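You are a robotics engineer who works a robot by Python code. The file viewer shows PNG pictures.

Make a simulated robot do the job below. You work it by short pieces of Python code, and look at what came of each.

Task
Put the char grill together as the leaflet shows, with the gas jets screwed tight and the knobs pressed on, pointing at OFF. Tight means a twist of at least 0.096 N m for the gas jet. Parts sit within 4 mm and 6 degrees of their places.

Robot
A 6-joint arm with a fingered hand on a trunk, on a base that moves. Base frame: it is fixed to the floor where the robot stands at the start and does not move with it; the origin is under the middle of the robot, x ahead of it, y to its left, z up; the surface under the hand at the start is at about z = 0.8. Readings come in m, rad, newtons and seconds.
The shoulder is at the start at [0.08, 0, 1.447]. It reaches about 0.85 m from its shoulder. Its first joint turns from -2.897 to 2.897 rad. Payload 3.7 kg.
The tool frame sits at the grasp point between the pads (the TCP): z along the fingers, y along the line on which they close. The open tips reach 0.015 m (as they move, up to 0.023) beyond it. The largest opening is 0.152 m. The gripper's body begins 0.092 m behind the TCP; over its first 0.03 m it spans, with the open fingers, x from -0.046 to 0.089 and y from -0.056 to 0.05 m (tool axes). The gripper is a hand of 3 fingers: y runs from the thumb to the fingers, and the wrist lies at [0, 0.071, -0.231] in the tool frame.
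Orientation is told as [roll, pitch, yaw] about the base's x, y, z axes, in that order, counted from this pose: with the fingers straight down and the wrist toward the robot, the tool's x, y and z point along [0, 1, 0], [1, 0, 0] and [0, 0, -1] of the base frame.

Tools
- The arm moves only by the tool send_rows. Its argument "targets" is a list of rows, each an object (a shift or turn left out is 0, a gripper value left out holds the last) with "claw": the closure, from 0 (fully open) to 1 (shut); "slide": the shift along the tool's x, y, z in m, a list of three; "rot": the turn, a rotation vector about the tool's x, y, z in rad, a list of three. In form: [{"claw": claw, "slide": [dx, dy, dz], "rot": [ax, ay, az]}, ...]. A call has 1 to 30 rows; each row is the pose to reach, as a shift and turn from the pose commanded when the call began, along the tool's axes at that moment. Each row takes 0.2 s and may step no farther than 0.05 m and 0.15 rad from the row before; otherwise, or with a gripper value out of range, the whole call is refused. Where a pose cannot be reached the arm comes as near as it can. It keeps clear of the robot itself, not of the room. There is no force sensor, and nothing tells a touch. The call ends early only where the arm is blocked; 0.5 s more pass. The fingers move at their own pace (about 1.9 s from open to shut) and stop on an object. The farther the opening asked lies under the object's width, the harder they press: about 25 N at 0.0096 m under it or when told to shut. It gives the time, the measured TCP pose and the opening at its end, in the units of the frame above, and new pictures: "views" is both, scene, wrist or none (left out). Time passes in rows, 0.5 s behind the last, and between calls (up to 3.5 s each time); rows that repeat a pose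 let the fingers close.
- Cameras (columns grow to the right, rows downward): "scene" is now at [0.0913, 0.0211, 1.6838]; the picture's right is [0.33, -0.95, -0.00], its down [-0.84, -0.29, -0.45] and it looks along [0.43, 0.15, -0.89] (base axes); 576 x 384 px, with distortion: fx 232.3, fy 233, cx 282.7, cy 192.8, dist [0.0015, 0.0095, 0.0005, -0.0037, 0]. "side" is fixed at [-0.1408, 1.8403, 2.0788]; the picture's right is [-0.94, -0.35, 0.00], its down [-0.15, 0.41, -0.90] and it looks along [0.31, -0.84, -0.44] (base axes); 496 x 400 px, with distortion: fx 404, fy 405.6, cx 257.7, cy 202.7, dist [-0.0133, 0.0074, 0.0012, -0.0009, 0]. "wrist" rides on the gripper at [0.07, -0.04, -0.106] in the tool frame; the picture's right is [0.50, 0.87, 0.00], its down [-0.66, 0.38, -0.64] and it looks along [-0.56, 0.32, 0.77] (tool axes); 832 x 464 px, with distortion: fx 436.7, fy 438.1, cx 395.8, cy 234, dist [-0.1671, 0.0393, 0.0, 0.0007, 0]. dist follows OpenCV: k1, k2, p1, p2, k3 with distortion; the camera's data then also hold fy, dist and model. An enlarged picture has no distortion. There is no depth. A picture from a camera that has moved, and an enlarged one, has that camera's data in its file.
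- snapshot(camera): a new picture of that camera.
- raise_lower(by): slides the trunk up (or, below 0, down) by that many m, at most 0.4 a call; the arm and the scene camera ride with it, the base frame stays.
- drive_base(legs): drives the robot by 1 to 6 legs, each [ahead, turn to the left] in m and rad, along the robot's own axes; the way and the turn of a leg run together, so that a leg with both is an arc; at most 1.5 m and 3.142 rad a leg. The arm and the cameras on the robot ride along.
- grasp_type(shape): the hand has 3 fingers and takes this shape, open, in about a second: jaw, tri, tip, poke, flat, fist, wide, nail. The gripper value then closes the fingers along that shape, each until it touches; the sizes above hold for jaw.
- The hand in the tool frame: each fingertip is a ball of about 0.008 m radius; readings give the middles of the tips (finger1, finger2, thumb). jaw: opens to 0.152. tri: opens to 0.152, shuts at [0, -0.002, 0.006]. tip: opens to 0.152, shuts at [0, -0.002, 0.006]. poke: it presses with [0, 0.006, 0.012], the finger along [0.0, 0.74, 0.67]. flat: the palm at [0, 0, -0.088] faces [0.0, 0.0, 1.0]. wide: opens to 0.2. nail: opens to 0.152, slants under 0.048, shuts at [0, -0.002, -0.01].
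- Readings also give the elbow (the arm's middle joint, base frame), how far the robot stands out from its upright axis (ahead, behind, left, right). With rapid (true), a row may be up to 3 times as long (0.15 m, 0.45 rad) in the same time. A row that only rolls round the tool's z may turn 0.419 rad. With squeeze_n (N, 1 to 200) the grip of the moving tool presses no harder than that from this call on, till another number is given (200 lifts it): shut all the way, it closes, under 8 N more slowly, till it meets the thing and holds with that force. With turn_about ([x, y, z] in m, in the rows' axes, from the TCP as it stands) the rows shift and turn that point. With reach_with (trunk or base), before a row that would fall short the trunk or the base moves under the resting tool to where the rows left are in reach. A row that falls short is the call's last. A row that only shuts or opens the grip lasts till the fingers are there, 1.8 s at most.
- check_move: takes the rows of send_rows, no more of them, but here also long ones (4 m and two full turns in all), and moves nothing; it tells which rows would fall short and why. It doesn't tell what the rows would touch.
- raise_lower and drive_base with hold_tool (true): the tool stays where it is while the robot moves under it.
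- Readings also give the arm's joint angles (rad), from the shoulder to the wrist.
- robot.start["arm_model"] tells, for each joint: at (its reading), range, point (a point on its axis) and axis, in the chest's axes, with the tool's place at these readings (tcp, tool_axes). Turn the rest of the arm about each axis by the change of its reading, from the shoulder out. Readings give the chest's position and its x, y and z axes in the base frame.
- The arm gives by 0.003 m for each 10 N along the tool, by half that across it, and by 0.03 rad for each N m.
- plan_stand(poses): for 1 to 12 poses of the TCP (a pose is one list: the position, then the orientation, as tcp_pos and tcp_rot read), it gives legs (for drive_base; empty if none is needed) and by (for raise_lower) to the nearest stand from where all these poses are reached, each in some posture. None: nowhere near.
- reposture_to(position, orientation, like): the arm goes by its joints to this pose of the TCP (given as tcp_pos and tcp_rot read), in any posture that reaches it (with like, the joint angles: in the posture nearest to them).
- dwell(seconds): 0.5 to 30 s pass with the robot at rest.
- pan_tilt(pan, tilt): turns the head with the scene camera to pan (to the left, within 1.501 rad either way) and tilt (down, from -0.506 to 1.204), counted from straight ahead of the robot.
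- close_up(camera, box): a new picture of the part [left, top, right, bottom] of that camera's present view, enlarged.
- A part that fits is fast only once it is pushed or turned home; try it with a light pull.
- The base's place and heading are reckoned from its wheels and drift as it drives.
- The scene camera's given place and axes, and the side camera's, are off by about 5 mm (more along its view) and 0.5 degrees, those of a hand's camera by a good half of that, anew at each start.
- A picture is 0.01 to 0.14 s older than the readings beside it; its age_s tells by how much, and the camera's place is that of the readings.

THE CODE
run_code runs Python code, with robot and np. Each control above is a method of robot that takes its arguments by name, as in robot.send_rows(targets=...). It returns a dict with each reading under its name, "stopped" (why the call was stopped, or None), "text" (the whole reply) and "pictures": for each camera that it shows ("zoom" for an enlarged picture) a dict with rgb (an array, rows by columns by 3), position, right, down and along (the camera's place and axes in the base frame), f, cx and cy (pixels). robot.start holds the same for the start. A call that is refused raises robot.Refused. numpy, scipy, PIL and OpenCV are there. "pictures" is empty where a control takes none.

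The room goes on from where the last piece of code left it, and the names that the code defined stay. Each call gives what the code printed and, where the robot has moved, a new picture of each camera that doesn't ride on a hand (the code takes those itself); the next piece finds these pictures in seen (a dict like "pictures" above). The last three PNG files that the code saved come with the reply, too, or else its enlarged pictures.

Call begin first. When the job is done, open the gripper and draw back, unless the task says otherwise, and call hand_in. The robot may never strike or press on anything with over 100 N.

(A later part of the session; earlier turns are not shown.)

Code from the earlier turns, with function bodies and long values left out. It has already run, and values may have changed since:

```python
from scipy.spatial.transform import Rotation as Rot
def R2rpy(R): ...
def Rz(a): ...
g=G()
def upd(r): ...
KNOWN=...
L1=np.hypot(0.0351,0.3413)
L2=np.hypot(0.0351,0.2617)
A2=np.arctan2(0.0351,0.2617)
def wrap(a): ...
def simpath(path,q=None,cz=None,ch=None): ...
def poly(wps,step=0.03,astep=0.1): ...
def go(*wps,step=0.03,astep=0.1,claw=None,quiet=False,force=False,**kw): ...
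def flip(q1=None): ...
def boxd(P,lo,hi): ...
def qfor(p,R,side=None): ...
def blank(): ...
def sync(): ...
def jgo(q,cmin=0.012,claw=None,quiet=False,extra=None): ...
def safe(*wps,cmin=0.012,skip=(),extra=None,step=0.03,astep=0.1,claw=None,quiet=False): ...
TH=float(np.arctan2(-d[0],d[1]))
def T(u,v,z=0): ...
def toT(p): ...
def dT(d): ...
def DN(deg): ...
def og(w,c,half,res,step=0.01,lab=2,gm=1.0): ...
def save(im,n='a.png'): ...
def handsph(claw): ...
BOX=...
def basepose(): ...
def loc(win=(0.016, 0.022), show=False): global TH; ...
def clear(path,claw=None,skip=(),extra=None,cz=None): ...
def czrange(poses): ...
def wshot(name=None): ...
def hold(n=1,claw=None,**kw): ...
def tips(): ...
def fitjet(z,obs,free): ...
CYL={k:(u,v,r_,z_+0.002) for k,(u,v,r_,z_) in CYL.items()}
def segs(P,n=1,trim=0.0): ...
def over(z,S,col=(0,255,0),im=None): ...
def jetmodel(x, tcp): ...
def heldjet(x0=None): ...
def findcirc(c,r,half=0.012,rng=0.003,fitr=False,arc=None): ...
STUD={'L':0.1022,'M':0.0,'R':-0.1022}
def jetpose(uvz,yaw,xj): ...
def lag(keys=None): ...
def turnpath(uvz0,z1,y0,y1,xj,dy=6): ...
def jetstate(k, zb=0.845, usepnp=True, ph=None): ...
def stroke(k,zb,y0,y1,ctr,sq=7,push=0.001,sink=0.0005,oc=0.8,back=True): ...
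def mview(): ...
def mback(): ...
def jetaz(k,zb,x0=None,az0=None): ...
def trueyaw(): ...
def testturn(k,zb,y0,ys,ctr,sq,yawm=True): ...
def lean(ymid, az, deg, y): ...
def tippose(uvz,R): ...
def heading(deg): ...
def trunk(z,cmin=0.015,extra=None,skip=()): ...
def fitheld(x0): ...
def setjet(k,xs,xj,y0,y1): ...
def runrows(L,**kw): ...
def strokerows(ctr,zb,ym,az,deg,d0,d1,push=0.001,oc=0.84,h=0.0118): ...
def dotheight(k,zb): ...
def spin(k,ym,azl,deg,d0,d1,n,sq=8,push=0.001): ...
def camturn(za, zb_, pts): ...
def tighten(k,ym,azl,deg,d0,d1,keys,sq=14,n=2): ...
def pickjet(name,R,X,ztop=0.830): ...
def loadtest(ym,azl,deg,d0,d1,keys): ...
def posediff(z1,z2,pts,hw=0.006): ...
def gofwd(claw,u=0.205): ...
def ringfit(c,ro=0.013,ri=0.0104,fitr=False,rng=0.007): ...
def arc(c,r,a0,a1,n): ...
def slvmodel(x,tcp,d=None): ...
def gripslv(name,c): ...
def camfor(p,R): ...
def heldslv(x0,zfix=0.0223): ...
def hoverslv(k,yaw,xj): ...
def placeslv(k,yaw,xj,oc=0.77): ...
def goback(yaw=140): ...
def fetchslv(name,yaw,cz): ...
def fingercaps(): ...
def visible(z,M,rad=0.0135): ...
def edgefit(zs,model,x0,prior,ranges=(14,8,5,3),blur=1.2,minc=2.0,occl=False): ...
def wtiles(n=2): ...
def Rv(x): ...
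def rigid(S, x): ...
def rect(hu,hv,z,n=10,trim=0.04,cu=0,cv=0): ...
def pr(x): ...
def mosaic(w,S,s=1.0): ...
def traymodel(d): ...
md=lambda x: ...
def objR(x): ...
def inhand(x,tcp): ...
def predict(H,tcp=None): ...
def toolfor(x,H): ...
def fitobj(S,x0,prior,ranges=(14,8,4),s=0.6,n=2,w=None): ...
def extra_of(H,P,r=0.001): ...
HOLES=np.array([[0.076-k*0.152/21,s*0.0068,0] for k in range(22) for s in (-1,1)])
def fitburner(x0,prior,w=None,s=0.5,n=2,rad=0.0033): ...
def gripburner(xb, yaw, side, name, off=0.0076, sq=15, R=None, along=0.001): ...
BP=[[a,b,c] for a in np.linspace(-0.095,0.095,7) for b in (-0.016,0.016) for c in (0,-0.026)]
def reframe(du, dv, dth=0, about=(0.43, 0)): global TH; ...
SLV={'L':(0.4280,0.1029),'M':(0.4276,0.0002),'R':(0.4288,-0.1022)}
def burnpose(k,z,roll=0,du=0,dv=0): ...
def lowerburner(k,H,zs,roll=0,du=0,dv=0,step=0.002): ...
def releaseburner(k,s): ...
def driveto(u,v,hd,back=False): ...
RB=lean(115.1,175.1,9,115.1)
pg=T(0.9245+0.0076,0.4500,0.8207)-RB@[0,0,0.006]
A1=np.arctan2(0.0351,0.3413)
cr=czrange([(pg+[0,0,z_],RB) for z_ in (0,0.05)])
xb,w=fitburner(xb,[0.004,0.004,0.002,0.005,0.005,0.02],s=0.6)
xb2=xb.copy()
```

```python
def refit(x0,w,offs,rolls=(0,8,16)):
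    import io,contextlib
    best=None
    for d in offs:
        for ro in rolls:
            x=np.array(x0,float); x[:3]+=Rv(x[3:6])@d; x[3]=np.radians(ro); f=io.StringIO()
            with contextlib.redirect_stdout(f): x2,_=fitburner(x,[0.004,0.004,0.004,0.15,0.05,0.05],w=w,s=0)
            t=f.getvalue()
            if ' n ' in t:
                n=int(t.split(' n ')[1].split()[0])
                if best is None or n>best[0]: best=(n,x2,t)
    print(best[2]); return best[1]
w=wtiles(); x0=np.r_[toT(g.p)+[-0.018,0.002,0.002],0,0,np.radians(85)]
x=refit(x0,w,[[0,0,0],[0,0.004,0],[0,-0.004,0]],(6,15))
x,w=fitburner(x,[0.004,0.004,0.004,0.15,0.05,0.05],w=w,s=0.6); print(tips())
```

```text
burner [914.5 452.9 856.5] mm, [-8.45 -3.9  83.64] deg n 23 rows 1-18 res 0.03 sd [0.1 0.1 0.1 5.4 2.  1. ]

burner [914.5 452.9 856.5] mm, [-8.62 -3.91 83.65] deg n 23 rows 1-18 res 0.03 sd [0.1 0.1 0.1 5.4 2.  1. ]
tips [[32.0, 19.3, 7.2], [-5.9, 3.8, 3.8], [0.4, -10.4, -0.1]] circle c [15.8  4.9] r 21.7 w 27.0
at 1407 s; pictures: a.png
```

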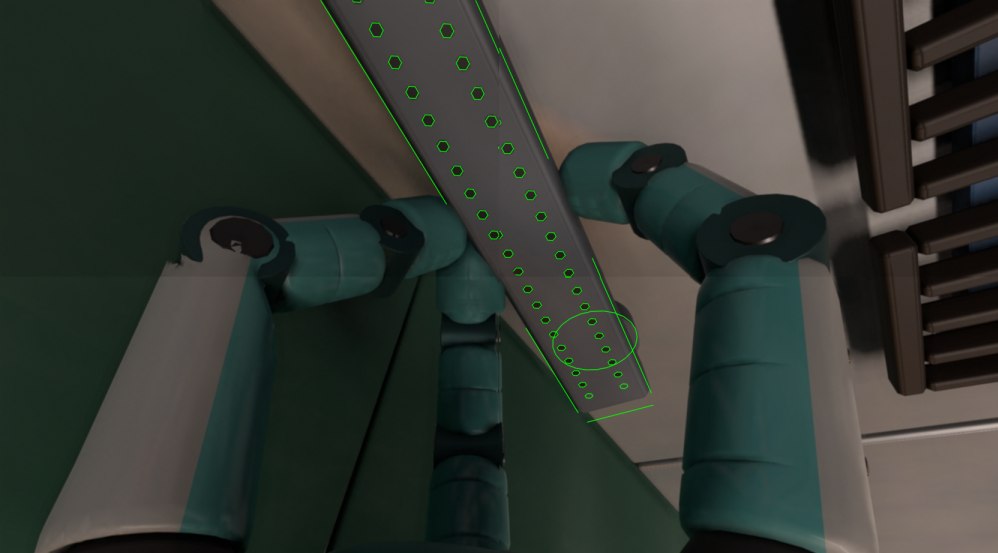

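```python
x[:3]-=Rv(x[3:6])@[0.152/21,0,0]
x,w=fitburner(x,[0.002,0.002,0.002,0.05,0.05,0.05],w=w,s=0); H=inhand(x,w['tcp'])
tg_=np.r_[0.885,0.447,0.85,0,0,np.radians(85)]
path=[toolfor(tg_,H),toolfor(tg_-[0,0,0.0215,0,0,0],H)]; print(simpath(path),clear(path,0.6,skip=('table',)))
go(path[0],step=0.005,astep=0.03,quiet=True)
x,w=fitburner(predict(H),[0.003,0.003,0.002,0.05,0.03,0.03],s=0); H=inhand(x,w['tcp'])
tg_[2]=0.8285; go(toolfor(tg_,H),step=0.003,astep=0.02); hold(4,0.56); print(tips())
go((g.p+[0,0,0.04],None),step=0.008,quiet=True)
xb,w=fitburner(tg_,[0.003,0.003,0.002,0.01,0.01,0.03],s=0.5)
```

```text
burner [913.7 445.7 856. ] mm, [-8.6  -3.94 83.65] deg n 23 rows 0-17 res 0.03 sd [0.1 0.1 0.2 5.4 2.  1. ]
{'bad': [], 'marg': 0.107, 'elbowz': 1.087, 'jump': 0.15, 'q': array([ 0.01,  1.14,  0.  ,  0.41, -0.75, -1.42, -1.73])} (0.0185, 'grates', (1, 7))
burner [885.  446.8 849.8] mm, [ 0.37 -1.54 85.3 ] deg n 23 rows 0-17 res 0.04 sd [0.1 0.1 0.2 5.6 2.1 0.7]
at T [0.9015 0.453  0.8273] yaw 116.7 d [-0.9  0.3  0.4] da [-3. -1. -3.] w 0.0263 cz 1.2072
tips [[35.9, 21.3, 6.0], [-36.5, 21.2, 6.1], [-0.6, -41.8, 5.5]] circle c [-0.3  0.1] r 41.9 w 67.0
burner [883.7 448.2 828.6] mm, [-0.2  -0.08 85.33] deg n 20 rows 0-17 res 0.03 sd [0.1 0.1 0.2 6.2 2.6 0.8]
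at 1416 s; pictures: scene, side, a.png
```

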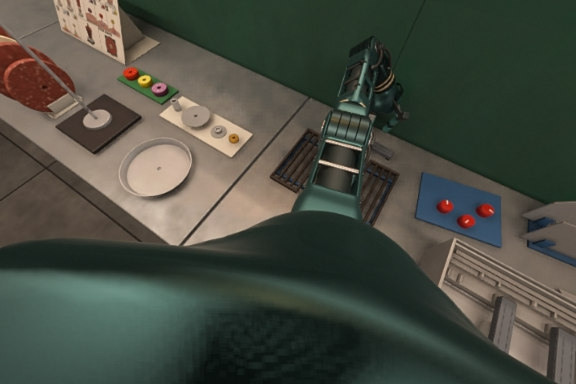

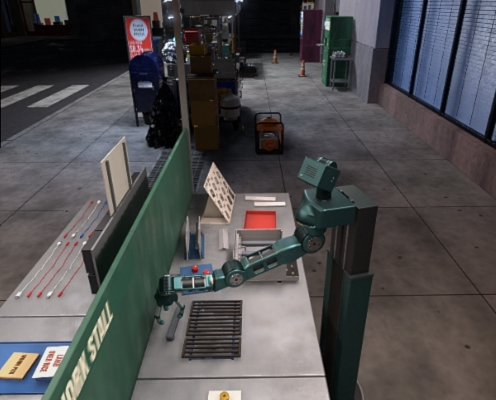

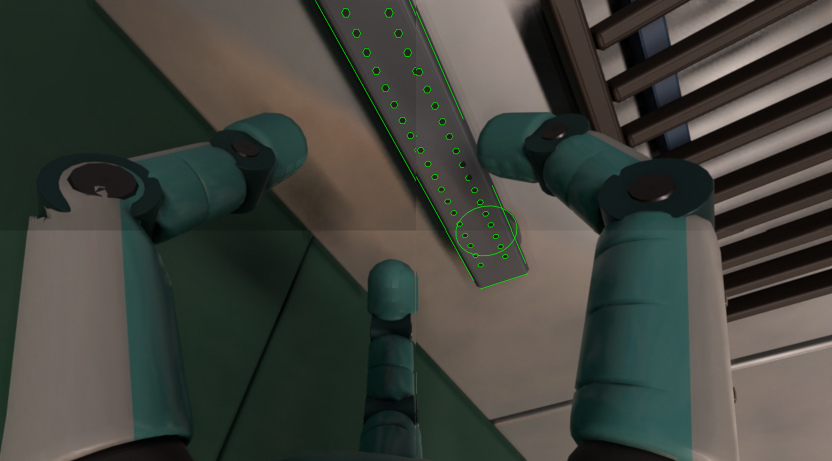

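```python
import inspect, time
print(xb, SLV, STUD)
print(BOX)
print(CYL)
print(toT(g.p), basepose())
blank()
```

```text
[ 0.8837  0.4482  0.8286 -0.0035 -0.0014  1.4892] {'L': (0.428, 0.1029), 'M': (0.4276, 0.0002), 'R': (np.float64(0.42892007916787495), np.float64(-0.10376804481770334))} {'L': 0.1022, 'M': 0.0, 'R': -0.1022}
{'table': ([0.268, -0.95, 0.7], [1.0, 2, 0.804]), 'wallL': ([0.376, 0.1545, 0.8], [0.64, 0.16, 0.936]), 'wallR': ([0.376, -0.16, 0.8], [0.64, -0.1545, 0.936]), 'wallB': ([0.6265, -0.16, 0.8], [0.64, 0.16, 0.936]), 'postLi': ([0.387, 0.143, 0.8], [0.392, 0.155, 0.916]), 'postRi': ([0.387, -0.155, 0.8], [0.392, -0.143, 0.916]), 'postLo': ([0.375, 0.143, 0.8], [0.381, 0.155, 0.934]), 'postRo': ([0.375, -0.155, 0.8], [0.381, -0.143, 0.934]), 'ledge1': ([0.586, -0.155, 0.8], [0.63, 0.155, 0.869]), 'ledge2': ([0.607, -0.142, 0.8], [0.63, 0.142, 0.9]), 'ledge3': ([0.619, -0.142, 0.8], [0.63, 0.142, 0.919]), 'manif': ([0.4127, -0.155, 0.8], [0.4437, 0.155, 0.841]), 'panel': ([0.303, -0.16, 0.8], [0.378, 0.16, 0.8457]), 'leaflet': ([0.68, -0.92, 0.8], [0.9, -0.46, 1.1]), 'wall': ([0.978, -3, 0], [1.1, 3, 1.45]), 'mat': ([0.72, -0.02, 0.8], [0.93, 0.245, 0.809]), 'fpanel': ([0.822, -0.37, 0.8], [0.9, -0.1, 0.918]), 'fpanelL': ([0.822, -0.1, 0.8], [0.858, -0.047, 0.918]), 'guardL1': ([0.89, -0.06, 0.8], [0.906, -0.04, 0.914]), 'guard': ([0.89, -0.37, 0.8], [0.96, -0.06, 0.935]), 'grates': ([0.58, 0.31, 0.8], [0.825, 0.64, 0.835]), 'drip': ([0.447, -0.151, 0.8], [0.581, 0.151, 0.843]), 'handle': ([0.484, -0.007, 0.8], [0.545, 0.007, 0.861]), 'bM': ([0.41, -0.016, 0.8], [0.6, 0.016, 0.886]), 'redtray': ([0.3915, -0.57, 0.8], [0.62, -0.19, 0.834]), 'bR': ([0.41, -0.1182, 0.8], [0.6, -0.0862, 0.886])}
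{'knA': (0.7922, 0.154, 0.018, 0.833), 'knB': (0.7793, 0.0916, 0.018, 0.833), 'knC': (0.8433, 0.0536, 0.018, 0.833), 'jM': (0.4284, 0.0, 0.014, 0.869), 'jL': (0.4284, 0.1022, 0.014, 0.869), 'jR': (0.4284, -0.1022, 0.014, 0.869)}
[0.9025 0.4526 0.8671] (array([0.2289, 0.3599]), np.float64(14.849799472710332))
at 1416 s; pictures: a.png
```

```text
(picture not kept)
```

```python
blank()
```

```text
at 1416 s; pictures: a.png
```

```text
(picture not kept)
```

```python
blank()
```

```text
at 1416 s; pictures: a.png
```

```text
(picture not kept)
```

```python
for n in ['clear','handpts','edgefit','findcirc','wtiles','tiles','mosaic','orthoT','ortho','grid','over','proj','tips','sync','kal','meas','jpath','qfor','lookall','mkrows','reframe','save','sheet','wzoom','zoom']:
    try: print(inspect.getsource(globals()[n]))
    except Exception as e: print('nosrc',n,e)
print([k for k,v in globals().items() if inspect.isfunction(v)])
blank()
```

```text
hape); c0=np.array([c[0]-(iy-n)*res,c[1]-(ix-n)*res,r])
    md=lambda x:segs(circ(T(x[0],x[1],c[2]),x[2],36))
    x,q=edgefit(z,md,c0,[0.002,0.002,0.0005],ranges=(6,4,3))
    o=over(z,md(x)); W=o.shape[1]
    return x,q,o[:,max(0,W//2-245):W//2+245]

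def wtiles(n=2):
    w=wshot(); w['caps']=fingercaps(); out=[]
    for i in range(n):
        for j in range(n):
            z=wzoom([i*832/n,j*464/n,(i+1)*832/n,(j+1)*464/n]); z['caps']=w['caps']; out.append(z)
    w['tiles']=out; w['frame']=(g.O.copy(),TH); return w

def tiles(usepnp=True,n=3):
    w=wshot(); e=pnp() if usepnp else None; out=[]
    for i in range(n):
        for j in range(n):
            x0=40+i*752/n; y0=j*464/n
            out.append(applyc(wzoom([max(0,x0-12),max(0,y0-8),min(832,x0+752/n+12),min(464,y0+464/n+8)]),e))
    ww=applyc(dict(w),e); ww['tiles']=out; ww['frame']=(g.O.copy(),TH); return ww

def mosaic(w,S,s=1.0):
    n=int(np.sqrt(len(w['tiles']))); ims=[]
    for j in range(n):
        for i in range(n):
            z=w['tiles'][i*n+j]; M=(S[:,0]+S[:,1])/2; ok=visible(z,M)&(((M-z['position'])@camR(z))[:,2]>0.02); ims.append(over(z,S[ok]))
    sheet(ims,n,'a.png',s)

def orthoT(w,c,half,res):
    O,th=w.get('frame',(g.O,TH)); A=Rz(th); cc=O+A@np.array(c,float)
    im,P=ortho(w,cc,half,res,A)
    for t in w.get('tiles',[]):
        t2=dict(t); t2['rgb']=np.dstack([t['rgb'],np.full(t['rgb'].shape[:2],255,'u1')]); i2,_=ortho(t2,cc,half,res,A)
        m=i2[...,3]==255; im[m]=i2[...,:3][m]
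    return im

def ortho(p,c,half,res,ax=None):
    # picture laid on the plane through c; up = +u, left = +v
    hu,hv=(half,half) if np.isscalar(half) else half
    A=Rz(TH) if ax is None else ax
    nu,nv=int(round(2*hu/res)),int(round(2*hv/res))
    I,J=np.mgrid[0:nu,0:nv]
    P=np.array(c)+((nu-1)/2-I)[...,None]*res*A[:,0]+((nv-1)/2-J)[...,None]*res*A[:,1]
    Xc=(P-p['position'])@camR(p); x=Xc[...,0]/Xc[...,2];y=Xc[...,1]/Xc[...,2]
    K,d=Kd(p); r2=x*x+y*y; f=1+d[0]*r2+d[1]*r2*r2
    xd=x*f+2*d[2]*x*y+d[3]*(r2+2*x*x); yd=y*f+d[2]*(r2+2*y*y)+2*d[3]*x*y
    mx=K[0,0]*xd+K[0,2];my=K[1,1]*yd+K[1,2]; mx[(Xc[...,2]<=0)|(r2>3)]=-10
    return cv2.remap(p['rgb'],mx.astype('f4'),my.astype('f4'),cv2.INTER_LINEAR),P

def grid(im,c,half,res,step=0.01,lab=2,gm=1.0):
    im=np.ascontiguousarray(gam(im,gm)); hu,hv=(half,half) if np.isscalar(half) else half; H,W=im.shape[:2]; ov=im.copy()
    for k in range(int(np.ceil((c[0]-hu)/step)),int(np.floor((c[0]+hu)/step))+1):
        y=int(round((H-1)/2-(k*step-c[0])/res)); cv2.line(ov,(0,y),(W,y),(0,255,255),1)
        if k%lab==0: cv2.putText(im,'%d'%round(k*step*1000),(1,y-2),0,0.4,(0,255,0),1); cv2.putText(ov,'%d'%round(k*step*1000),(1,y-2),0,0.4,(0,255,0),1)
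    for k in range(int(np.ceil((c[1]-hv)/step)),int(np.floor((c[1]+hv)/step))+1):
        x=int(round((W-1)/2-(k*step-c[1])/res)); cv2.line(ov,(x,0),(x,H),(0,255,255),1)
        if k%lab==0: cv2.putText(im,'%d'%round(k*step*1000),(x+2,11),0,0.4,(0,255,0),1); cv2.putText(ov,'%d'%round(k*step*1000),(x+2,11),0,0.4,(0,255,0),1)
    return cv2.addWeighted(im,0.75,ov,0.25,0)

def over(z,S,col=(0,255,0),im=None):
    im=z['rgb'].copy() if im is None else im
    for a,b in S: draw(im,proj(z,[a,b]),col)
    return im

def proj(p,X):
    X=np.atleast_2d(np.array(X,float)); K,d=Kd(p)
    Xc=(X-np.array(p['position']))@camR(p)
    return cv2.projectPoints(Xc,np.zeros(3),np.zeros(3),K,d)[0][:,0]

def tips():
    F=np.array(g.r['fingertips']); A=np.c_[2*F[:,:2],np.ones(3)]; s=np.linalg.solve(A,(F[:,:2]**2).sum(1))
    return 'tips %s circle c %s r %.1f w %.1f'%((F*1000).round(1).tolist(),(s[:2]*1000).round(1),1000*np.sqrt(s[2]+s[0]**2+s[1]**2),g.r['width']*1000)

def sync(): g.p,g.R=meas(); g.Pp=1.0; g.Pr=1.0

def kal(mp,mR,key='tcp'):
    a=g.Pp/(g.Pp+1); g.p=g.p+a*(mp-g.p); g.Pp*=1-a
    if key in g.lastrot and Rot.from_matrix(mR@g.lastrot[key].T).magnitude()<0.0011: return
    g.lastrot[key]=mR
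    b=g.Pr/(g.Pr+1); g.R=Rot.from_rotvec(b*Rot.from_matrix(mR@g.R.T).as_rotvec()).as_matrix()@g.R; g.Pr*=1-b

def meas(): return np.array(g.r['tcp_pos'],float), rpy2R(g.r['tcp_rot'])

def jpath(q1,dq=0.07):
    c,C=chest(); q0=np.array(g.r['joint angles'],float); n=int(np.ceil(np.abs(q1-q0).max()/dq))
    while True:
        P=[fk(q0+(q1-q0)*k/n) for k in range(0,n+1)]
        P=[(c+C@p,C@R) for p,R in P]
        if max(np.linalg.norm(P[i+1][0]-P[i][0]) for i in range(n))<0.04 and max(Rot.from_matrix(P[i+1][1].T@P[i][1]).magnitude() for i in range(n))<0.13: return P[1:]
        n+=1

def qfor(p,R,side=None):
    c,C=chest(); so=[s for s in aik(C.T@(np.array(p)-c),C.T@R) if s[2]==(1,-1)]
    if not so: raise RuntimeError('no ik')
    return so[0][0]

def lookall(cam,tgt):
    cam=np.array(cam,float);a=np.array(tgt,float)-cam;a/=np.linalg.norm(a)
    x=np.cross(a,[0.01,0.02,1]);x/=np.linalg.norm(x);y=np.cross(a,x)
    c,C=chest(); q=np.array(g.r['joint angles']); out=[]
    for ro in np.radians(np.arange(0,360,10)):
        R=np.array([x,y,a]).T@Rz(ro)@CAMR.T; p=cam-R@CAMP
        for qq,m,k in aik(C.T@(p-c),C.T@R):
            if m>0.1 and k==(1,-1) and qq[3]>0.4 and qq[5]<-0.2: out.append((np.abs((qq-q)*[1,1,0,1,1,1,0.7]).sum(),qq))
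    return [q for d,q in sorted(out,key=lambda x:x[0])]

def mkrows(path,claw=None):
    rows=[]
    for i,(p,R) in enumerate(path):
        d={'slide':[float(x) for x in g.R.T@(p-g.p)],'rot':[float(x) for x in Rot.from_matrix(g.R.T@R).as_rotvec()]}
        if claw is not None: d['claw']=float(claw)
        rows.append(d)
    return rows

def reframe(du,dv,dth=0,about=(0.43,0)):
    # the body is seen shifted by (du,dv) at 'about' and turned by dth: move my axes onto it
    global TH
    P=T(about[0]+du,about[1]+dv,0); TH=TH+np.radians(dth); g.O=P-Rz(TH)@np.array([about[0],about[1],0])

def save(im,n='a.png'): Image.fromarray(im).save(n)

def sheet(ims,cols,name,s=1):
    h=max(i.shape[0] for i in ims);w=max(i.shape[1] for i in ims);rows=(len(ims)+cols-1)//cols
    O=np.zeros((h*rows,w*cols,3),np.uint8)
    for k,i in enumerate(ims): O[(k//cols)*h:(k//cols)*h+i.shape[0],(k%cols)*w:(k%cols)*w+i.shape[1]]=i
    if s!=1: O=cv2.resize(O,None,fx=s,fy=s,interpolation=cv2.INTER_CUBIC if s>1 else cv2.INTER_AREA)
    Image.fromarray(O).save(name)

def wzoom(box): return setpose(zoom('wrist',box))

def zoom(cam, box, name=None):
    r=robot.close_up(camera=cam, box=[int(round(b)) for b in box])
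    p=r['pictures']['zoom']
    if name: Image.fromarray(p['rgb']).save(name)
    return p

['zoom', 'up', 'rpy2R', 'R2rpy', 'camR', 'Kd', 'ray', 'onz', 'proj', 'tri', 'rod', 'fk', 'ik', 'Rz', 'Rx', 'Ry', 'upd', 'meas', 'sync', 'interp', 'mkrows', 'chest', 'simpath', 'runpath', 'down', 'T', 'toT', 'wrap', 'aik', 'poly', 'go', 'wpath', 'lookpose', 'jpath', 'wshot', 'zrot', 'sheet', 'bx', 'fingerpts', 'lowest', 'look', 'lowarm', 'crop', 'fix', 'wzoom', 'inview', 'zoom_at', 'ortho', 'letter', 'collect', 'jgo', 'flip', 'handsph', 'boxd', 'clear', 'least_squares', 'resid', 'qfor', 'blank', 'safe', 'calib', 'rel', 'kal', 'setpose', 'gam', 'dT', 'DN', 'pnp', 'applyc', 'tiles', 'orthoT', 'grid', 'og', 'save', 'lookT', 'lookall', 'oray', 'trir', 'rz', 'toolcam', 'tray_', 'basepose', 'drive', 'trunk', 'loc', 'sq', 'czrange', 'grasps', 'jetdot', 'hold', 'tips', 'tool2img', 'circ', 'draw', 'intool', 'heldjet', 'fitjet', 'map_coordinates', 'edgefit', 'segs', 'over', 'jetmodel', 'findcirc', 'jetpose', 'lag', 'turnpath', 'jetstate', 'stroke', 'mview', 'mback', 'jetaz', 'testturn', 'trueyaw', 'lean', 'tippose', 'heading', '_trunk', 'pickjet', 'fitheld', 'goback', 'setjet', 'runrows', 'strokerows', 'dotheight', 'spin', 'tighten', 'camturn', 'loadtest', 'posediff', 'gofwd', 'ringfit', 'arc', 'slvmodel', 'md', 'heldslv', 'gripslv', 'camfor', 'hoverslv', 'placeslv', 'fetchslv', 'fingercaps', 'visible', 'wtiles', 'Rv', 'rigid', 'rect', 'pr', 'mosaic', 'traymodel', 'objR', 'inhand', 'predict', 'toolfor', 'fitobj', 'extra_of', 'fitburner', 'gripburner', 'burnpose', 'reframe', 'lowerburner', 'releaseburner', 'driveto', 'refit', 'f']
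at 1416 s; pictures: a.png
```

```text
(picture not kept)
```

```python
print(g.r['joint angles'], g.free, g.claw)
x,w=fitburner(xb,[0.003,0.003,0.002,0.02,0.01,0.02],s=0.5)
```

```text
[-0.003, 1.133, 0.0, 0.564, -0.773, -1.55, -1.824] True 0.56
burner [883.7 448.2 828.6] mm, [-0.32 -0.08 85.3 ] deg n 20 rows 0-17 res 0.03 sd [0.1 0.1 0.2 7.2 2.6 0.8]
at 1416 s; pictures: a.png
```

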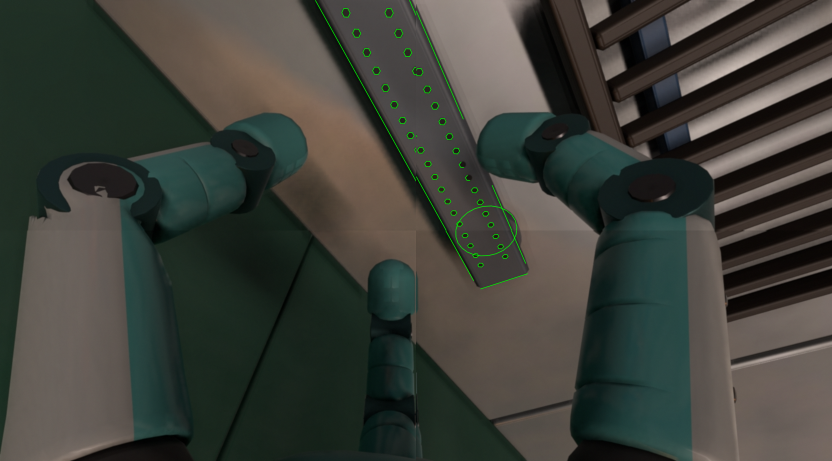

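```python
xb=x.copy()
BOX['burnA']=([0.866,0.352,0.8],[0.906,0.545,0.829])
R=DN(115.3); p=T(0.8913,0.4486,0.826)
print(czrange([(p,R),(p+[0,0,0.05],R)]))
print(simpath(poly([(p+[0,0,0.028],R),(p,R)],0.01,0.04)))
print(clear([(p,R)],skip=('burnA','table')))
print(np.degrees(Rot.from_matrix(g.R@R.T).as_rotvec()))
blank()
```

```text
[(1.1, 0.17), (1.11, 0.18), (1.12, 0.2), (1.13, 0.21), (1.14, 0.23), (1.15, 0.24), (1.16, 0.26), (1.17, 0.28), (1.18, 0.3), (1.19, 0.32), (1.2, 0.34), (1.21, 0.35), (1.22, 0.3), (1.23, 0.24), (1.24, 0.17), (1.25, 0.05)]
{'bad': [], 'marg': 0.336, 'elbowz': 1.059, 'jump': 0.07, 'q': array([ 0.03,  1.03,  0.  ,  0.67, -0.68, -1.53, -1.81])}
(0.0078, 'grates', (0, 6))
[-4.8478 -2.117   1.3903]
at 1416 s; pictures: a.png
```

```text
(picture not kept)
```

```python
H=gripburner(xb,115.3,-4.7,'burnA')
print(H[0]*1000, np.degrees(Rot.from_matrix(H[1]).as_euler('xyz')))
```

```text
at T [0.8914 0.4481 0.8261] yaw 115.6 d [-0.  -0.4 -0. ] da [-0. -0.  5.] w 0.067 cz 1.2055
tips [[28.3, 16.1, 5.6], [-15.9, 9.2, 5.2], [0.3, -19.6, 3.8]] circle c [7.6 3.5] r 24.2 w 34.6
burner [882.  447.1 827.3] mm, [-10.65  -1.37  83.47] deg n 11 rows 0-18 res 0.12 sd [ 0.2  0.1  0.4 27.6  4.8  1.6]
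tips [[28.9, 16.4, 6.6], [-13.3, 7.6, 4.2], [-0.1, -18.1, 2.0]] circle c [9.6 3.1] r 23.4 w 34.8
burner [881.2 447.  856.2] mm, [-15.03  -1.18  82.8 ] deg n 12 rows 1-18 res 0.13 sd [ 0.1  0.1  0.4 28.6  4.1  1.5]
[ 9.7783  2.7515 -0.2168] [164.9708   1.1823 122.5505]
at 1423 s; pictures: scene, side, a.png
```

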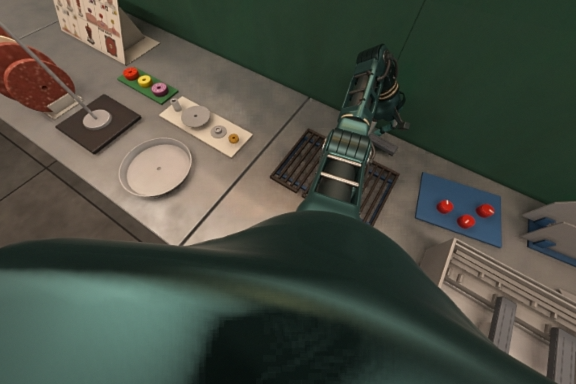

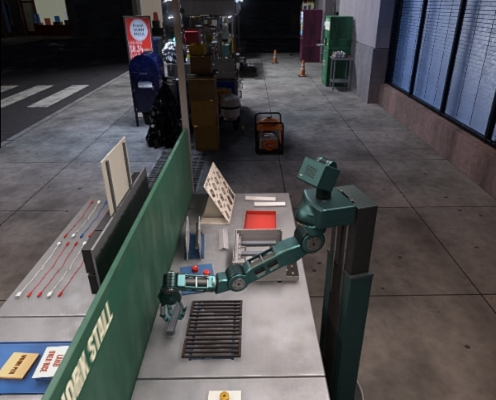

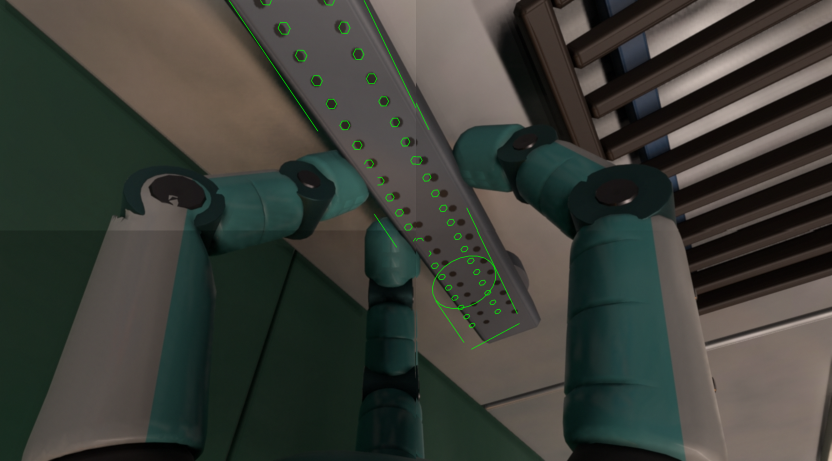

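```python
import io,contextlib
def refit2(x0,w,dys=(-8,-5,-2,0,2,5),rolls=(-15,-8,0,8),dn=(-0.004,-0.002,0,0.002,0.004)):
    res=[]
    for dy in dys:
        for ro in rolls:
            for d in dn:
                x=np.array(x0,float); x[5]+=np.radians(dy); x[3]=np.radians(ro); x[:3]+=Rz(x[5])@[0,d,0]; f=io.StringIO()
                with contextlib.redirect_stdout(f): x2,_=fitburner(x,[0.004,0.004,0.004,0.15,0.05,0.05],w=w,s=0)
                t=f.getvalue()
                if ' n ' in t:
                    n=int(t.split(' n ')[1].split()[0]); rs=float(t.split('res ')[1].split()[0]); res.append((n,-rs,t,x2))
    res.sort(key=lambda r:(r[0],r[1]),reverse=True)
    for r in res[:4]: print(r[2],end='')
    return res[0][3]
w=wtiles(2); x0=predict(H)
t0=time.time()
x=refit2(x0,w,dys=(0,3,6),rolls=(-10,0),dn=(-0.003,0,0.003))
print(time.time()-t0)
x,w=fitburner(x,[0.003,0.003,0.002,0.05,0.03,0.03],w=w,s=0.8)
```

```text
burner [878.3 446.6 858.6] mm, [-2.75 -0.88 86.07] deg n 27 rows 0-18 res 0.02 sd [0.1 0.1 0.1 4.9 1.8 0.7]
burner [878.3 446.6 858.6] mm, [-2.73 -0.87 86.06] deg n 27 rows 0-18 res 0.02 sd [0.1 0.1 0.1 4.9 1.8 0.7]
burner [878.3 446.6 858.7] mm, [-2.86 -0.85 86.07] deg n 27 rows 0-18 res 0.03 sd [0.1 0.1 0.1 5.  1.8 0.7]
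burner [878.3 446.6 858.6] mm, [-2.81 -0.84 86.07] deg n 27 rows 0-18 res 0.03 sd [0.1 0.1 0.1 5.  1.8 0.7]
38.63236117362976
burner [878.3 446.6 858.6] mm, [-2.72 -0.88 86.09] deg n 27 rows 0-18 res 0.03 sd [0.1 0.1 0.1 4.9 1.8 0.7]
at 1423 s; pictures: a.png
```

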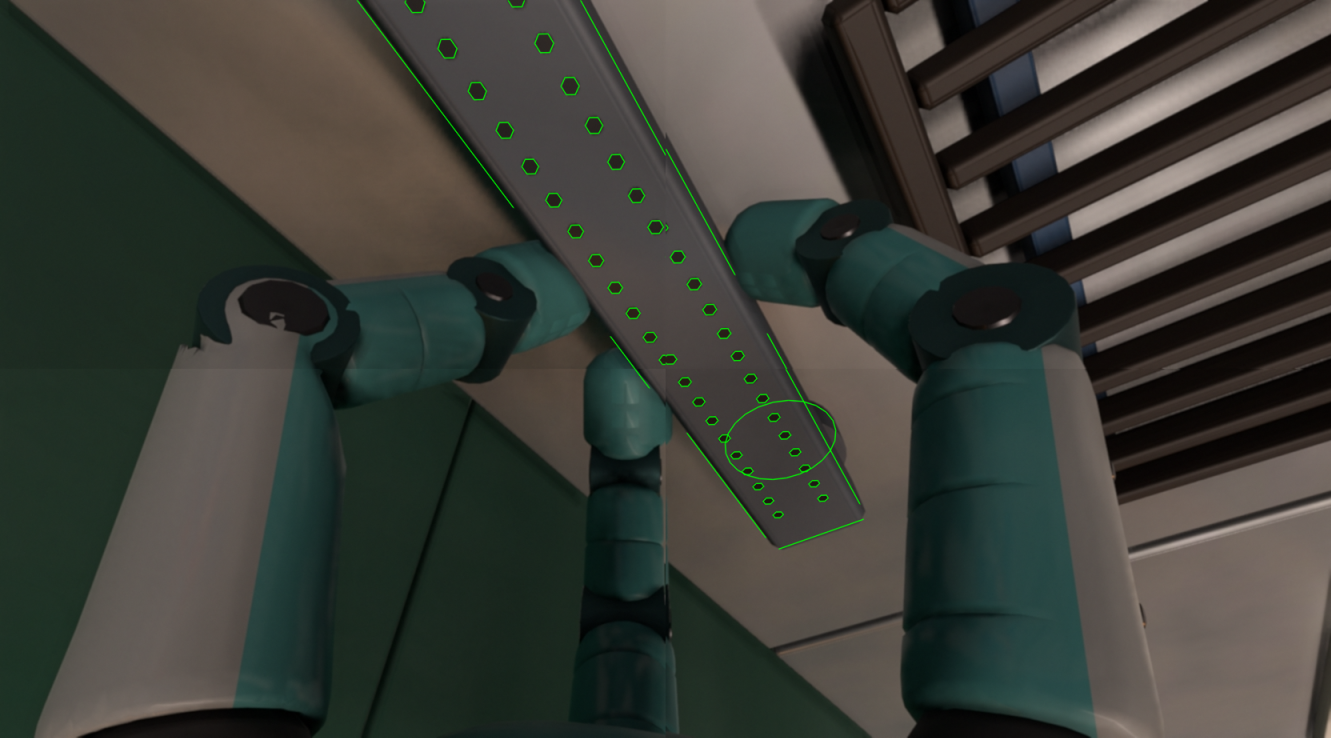

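```python
H=inhand(x,w['tcp']); print(H[0]*1000, np.degrees(Rot.from_matrix(H[1]).as_euler('xyz')), tips())
def clearH(p,R,claw,skip=()):
    Hs=handsph(claw); P=toT(p+Hs[:,:3]@R.T); out={}
    for k,(lo,hi) in BOX.items():
        if k in skip: continue
        d=boxd(P,lo,hi)-Hs[:,3]; out[k]=(round(float(d.min())*1000,1),int(d.argmin()))
    return sorted(out.items(),key=lambda t:t[1][0])[:4]
for ro in (-8,-5,-3,0,3,5):
    p,R=toolfor(burnpose('L',0.886,ro),H)
    print(ro,toT(p),'hand z',dT(R[:,2]).round(3),'yaw',np.degrees(wrap(R2rpy(R)[2]-TH)).round(1),clearH(p,R,0.8),clearH(p,R,0.65)[:1])
go((g.p+[0,0,0.02],None),step=0.007,quiet=True)
trunk(1.45); print(tips())
blank()
```

```text
[12.551   3.6824 -2.5829] [177.2795   0.8816 119.2555] tips [[28.9, 16.4, 6.6], [-13.3, 7.6, 4.2], [-0.1, -18.1, 2.0]] circle c [9.6 3.1] r 23.4 w 34.8
-8 [0.5017 0.1129 0.8846] hand z [ 0.015  0.092 -0.996] yaw -150.9 [('wallL', (5.9, 14)), ('drip', (24.9, 5)), ('bM', (40.3, 8)), ('manif', (45.6, 11))] [('wallL', (2.6, 14))]
-5 [0.5017 0.1139 0.8839] hand z [ 0.015  0.04  -0.999] yaw -150.8 [('wallL', (2.6, 14)), ('drip', (25.5, 5)), ('bM', (44.1, 8)), ('manif', (44.7, 11))] [('wallL', (-0.7, 14))]
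-3 [0.5017 0.1146 0.8834] hand z [ 0.015  0.005 -1.   ] yaw -150.7 [('wallL', (0.5, 14)), ('drip', (25.7, 11)), ('manif', (44.1, 11)), ('bM', (46.7, 8))] [('wallL', (-2.8, 14))]
0 [0.5017 0.1155 0.8828] hand z [ 0.015 -0.047 -0.999] yaw -150.7 [('wallL', (-2.6, 14)), ('drip', (24.4, 11)), ('manif', (43.2, 11)), ('ledge1', (50.1, 18))] [('wallL', (-5.9, 14))]
3 [0.5017 0.1164 0.8821] hand z [ 0.015 -0.1   -0.995] yaw -150.8 [('wallL', (-5.5, 14)), ('drip', (23.2, 11)), ('manif', (42.4, 11)), ('ledge1', (49.1, 19))] [('wallL', (-8.8, 14))]
5 [0.5017 0.117  0.8817] hand z [ 0.015 -0.134 -0.991] yaw -150.9 [('wallL', (-7.4, 14)), ('drip', (22.3, 11)), ('manif', (41.9, 11)), ('ledge1', (48.3, 19))] [('wallL', (-10.7, 14))]
chest 1.4507 tcp [0.8908 0.4485 1.1184]
tips [[28.9, 16.4, 6.6], [-13.3, 7.6, 4.2], [-0.1, -18.1, 2.0]] circle c [9.6 3.1] r 23.4 w 34.7
at 1428 s; pictures: scene, side, a.png
```

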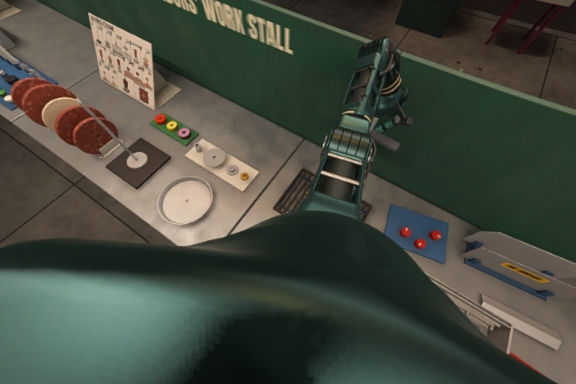

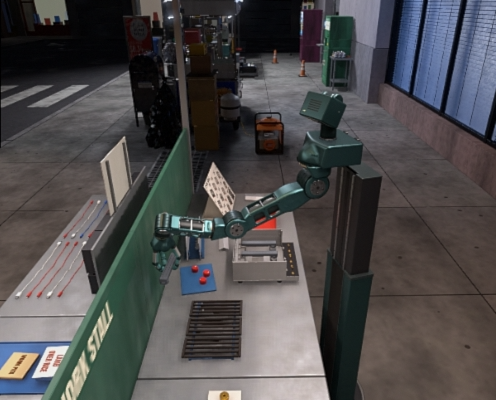

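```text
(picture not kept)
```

```python
ex=extra_of(H,BP); q=np.array(g.r['joint angles'],float); print(q)
qa=np.array([q[0],0.45,0,1.5,0,-1.75,q[6]*0.6]); qb=qa.copy(); qb[6]=1.6
jgo(qa,extra=ex); print(tips())
jgo(qb,extra=ex); print(tips())
x,w=fitburner(predict(H),[0.003,0.003,0.002,0.05,0.03,0.03],s=0.5); H2=inhand(x,w['tcp']); print((H2[0]-H[0])*1000,np.degrees(Rot.from_matrix(H[1].T@H2[1]).as_rotvec()))
```

```text
[ 0.031  1.037  0.     0.822 -0.682 -1.658 -1.918]
at T [0.786  0.5846 1.0139] yaw 88.9 d [-0.9 -0.1  1.2] da [ 1. -3. -1.] w 0.0347 cz 1.4519
tips [[28.9, 16.4, 6.6], [-13.3, 7.6, 4.2], [0.1, -17.2, 2.2]] circle c [9.5 3.9] r 23.1 w 34.7
at T [0.7871 0.3992 1.0058] yaw -87.7 d [-0.6 -0.4 -0.3] da [1. 0. 3.] w 0.0345 cz 1.4513
tips [[28.9, 16.4, 6.6], [-13.3, 7.6, 4.2], [0.1, -17.2, 2.2]] circle c [9.5 3.9] r 23.1 w 34.5
burner [ 799.5  400.4 1012.9] mm, [  29.57  -27.75 -119.97] deg n 27 rows 0-18 res 0.03 sd [0.  0.1 0.1 5.  1.8 0.8]
[ 0.4361 -0.1008  0.2956] [-0.1964 -0.1833  0.3714]
at 1439 s; pictures: scene, side, a.png
```

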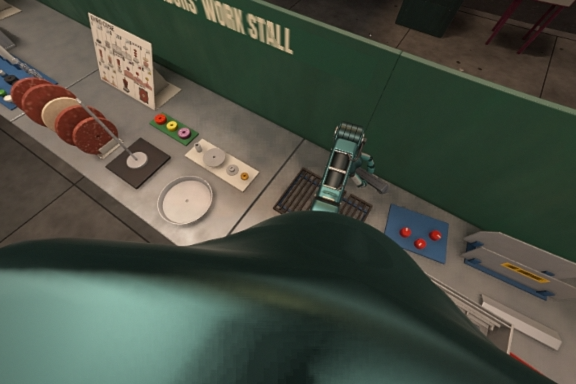

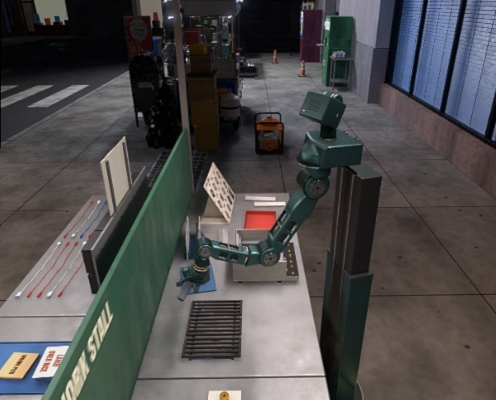

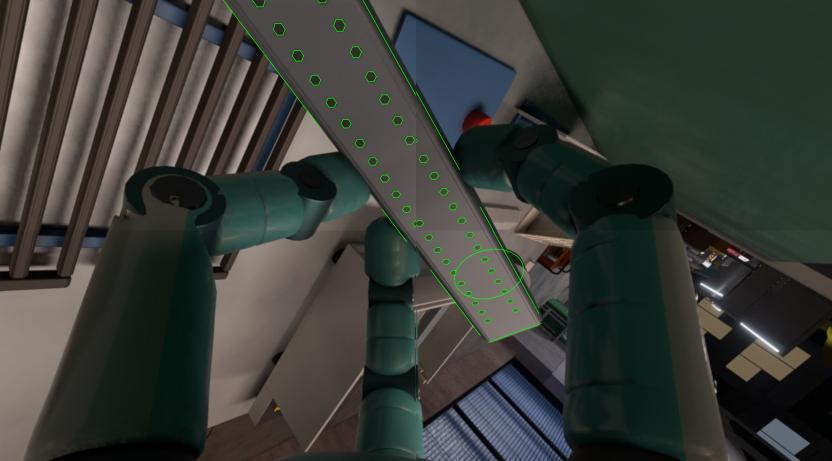

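```python
H=H2; ex=extra_of(H,BP)
safe((T(0.68,0.44,1.06),DN(-135)),extra=ex); print(g.r['joint angles'])
print([l for l in g.r['text'].split('\n') if 'stands out' in l or 'ahead' in l])
driveto(0.0,0.045,9.5,back=True)
print(tips())
```

```text
at T [0.6799 0.4398 1.0612] yaw -135.2 d [-0.1 -0.2  1.2] da [ 3. -4. -4.] w 0.0346 cz 1.4513
[0.237, 0.246, 0.0, 2.115, 0.473, -1.784, 2.621]
['stands out: [0.556, 0.268, 0.304, 0.304]']
base (array([0.2198, 0.3612]), np.float64(45.1019710556178)) stopped stopped in leg 1: the robot was blocked (the scanner: something stands in the base's way); the commanded pose is now the measured one ["stopped in leg 1: the robot was blocked (the scanner: something stands in the base's way); the commanded pose is now the measured one"] tcp [0.5793 0.6583 1.0602]
base (array([-0.058,  0.077]), np.float64(44.98737949659162)) stopped None [] tcp [0.2965 0.3748 1.0595]
base (array([-0.0576,  0.0754]), np.float64(9.120221521402096)) stopped None [] tcp [0.4063 0.1116 1.06  ]
tips [[28.7, 17.1, 6.5], [-12.4, 8.2, 4.8], [0.1, -17.2, 2.2]] circle c [10.1  3.5] r 23.0 w 34.5
at 1453 s; pictures: scene, side
```

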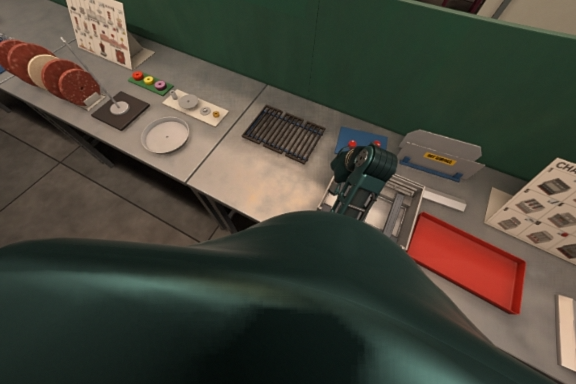

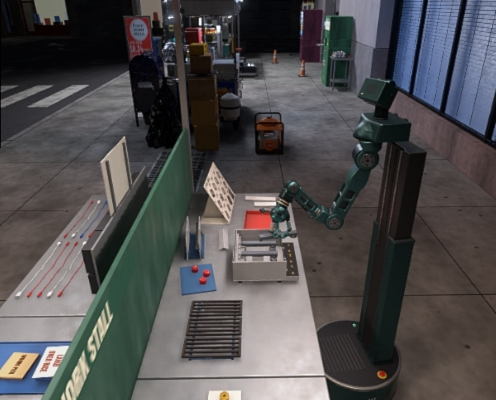

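```python
def drive(*legs):
    r=upd(robot.drive_base(legs=[[float(a),float(b)] for a,b in legs])); sync()
    extra=[l for l in r['text'].split('\n') if l.split(':')[0] not in KNOWN]
    print('base',basepose(),'stopped',r['stopped'],'tcp',toT(g.p))
    if r['stopped']: raise RuntimeError('drive stopped')
drive([0.05,0])
safe((T(0.43,-0.03,1.02),DN(-148)),extra=ex)
w=wshot('a.png')
loc()
```

```text
base (array([-0.0083,  0.0823]), np.float64(9.234813080428273)) stopped None tcp [0.4557 0.1209 1.0586]
at T [ 0.4276 -0.0307  1.0209] yaw -148.0 d [-2.4 -0.7  0.9] da [-1. -3. -1.] w 0.0345 cz 1.4525
loc: too few 1
at 1457 s; pictures: scene, side, a.png
```

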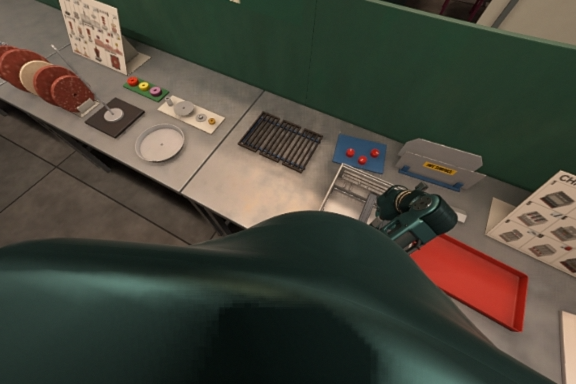

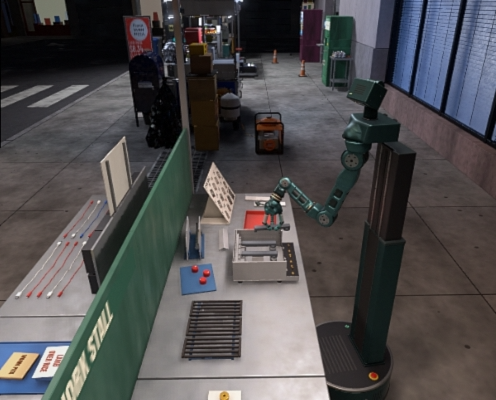

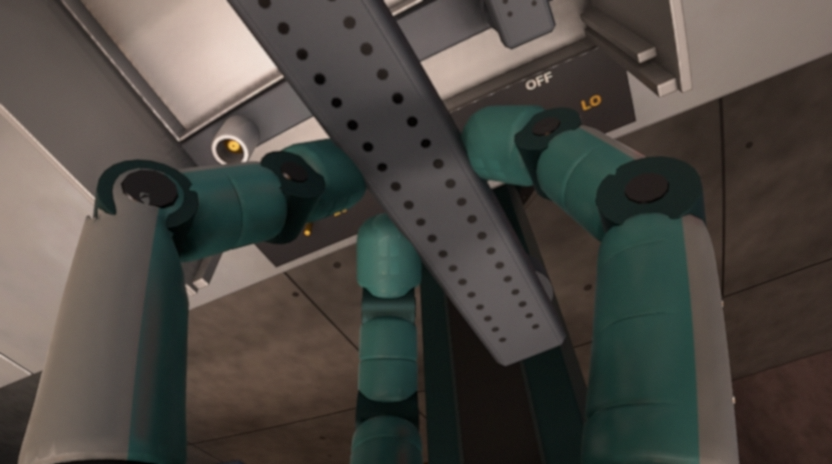

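```python
safe((T(0.345,0.02,1.0),DN(-148)),extra=ex)
w=wshot('b.png')
loc(show=True)
```

```text
at T [0.3448 0.0211 1.0022] yaw -147.9 d [-0.2  1.1  2.2] da [1. 3. 1.] w 0.0345 cz 1.4525
loc: too few 1
at 1459 s; pictures: scene, side, b.png, a.png
```

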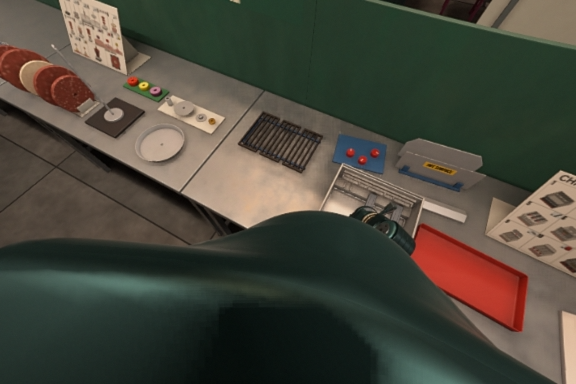

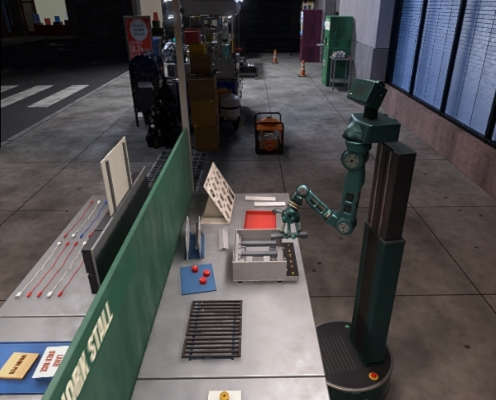

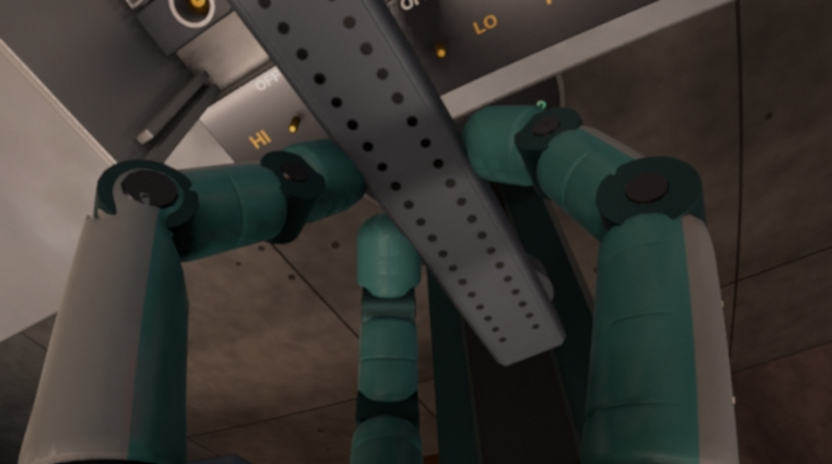

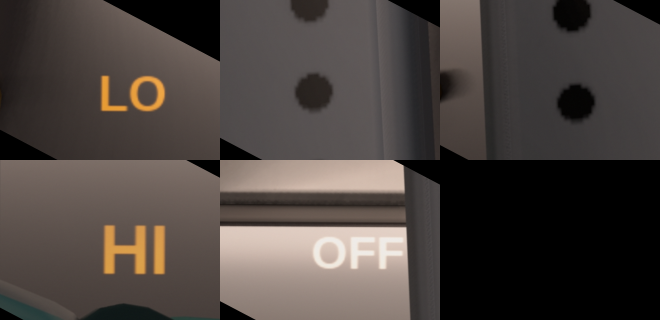

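```python
reframe(-0.0024,-0.0047)
safe((T(0.50,0.075,0.985),DN(-150)),extra=ex)
xm,w=fitburner(np.array([0.5044,0.0002,0.8856,0,0,np.pi]),[0.004,0.004,0.001,0.01,0.005,0.02],s=0.7)
```

```text
at T [0.4992 0.0755 0.9854] yaw -149.9 d [-0.8  0.5  0.4] da [3. 2. 1.] w 0.0343 cz 1.4525
holes: too few 0
at 1460 s; pictures: scene, side, 2346_zoom.png, 2347_zoom.png, 2348_zoom.png
```

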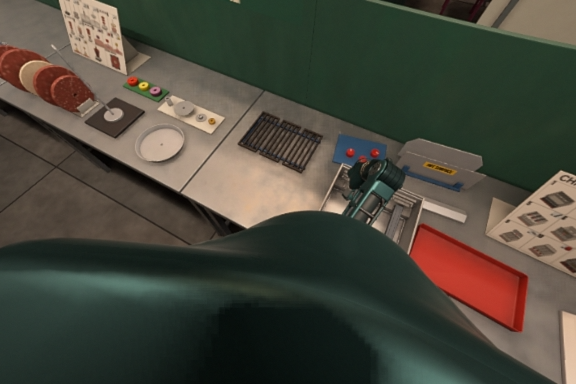

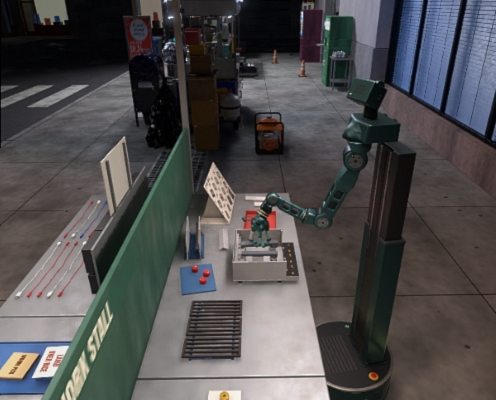

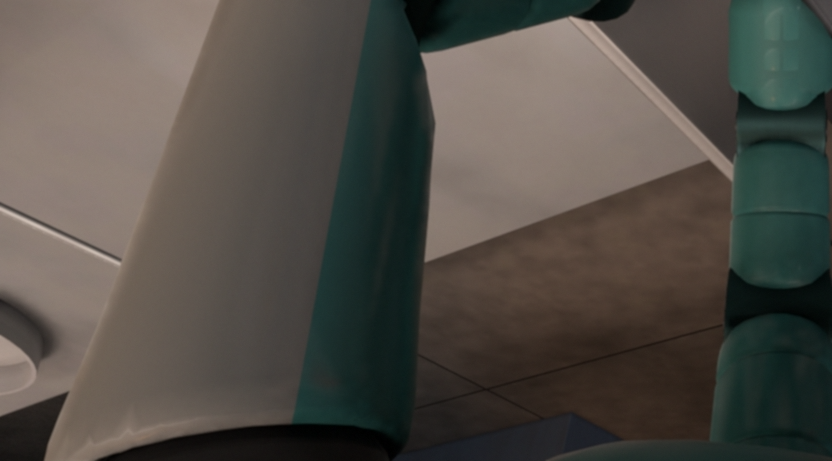

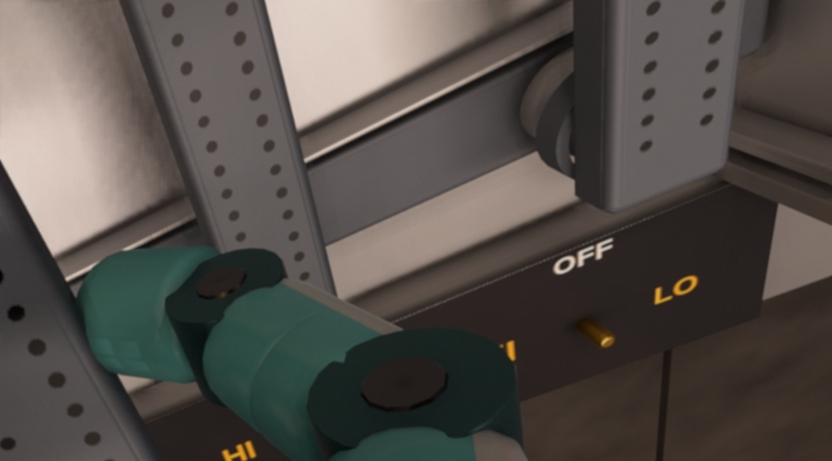

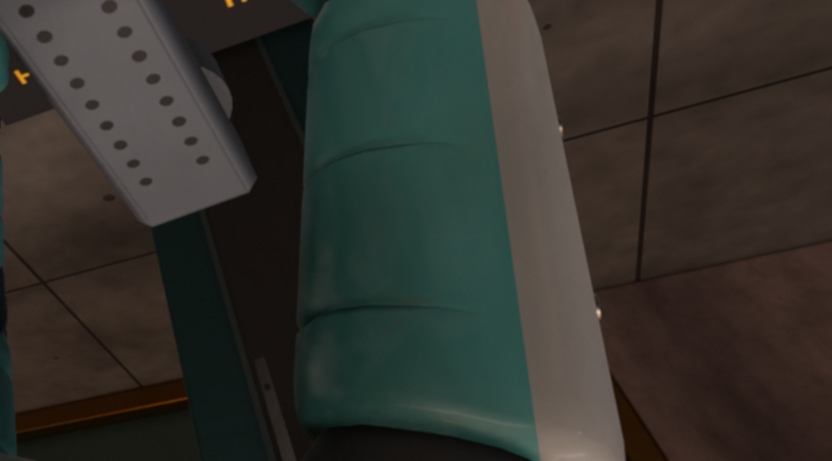

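```python
c=(0.47,-0.03,0.8856); im=og(w,c,(0.07,0.10),0.0002)
save(im)
print(HOLES[:4],len(HOLES))
```

```text
[[ 0.076  -0.0068  0.    ]
 [ 0.076   0.0068  0.    ]
 [ 0.0688 -0.0068  0.    ]
 [ 0.0688  0.0068  0.    ]] 44
at 1460 s; pictures: a.png
```

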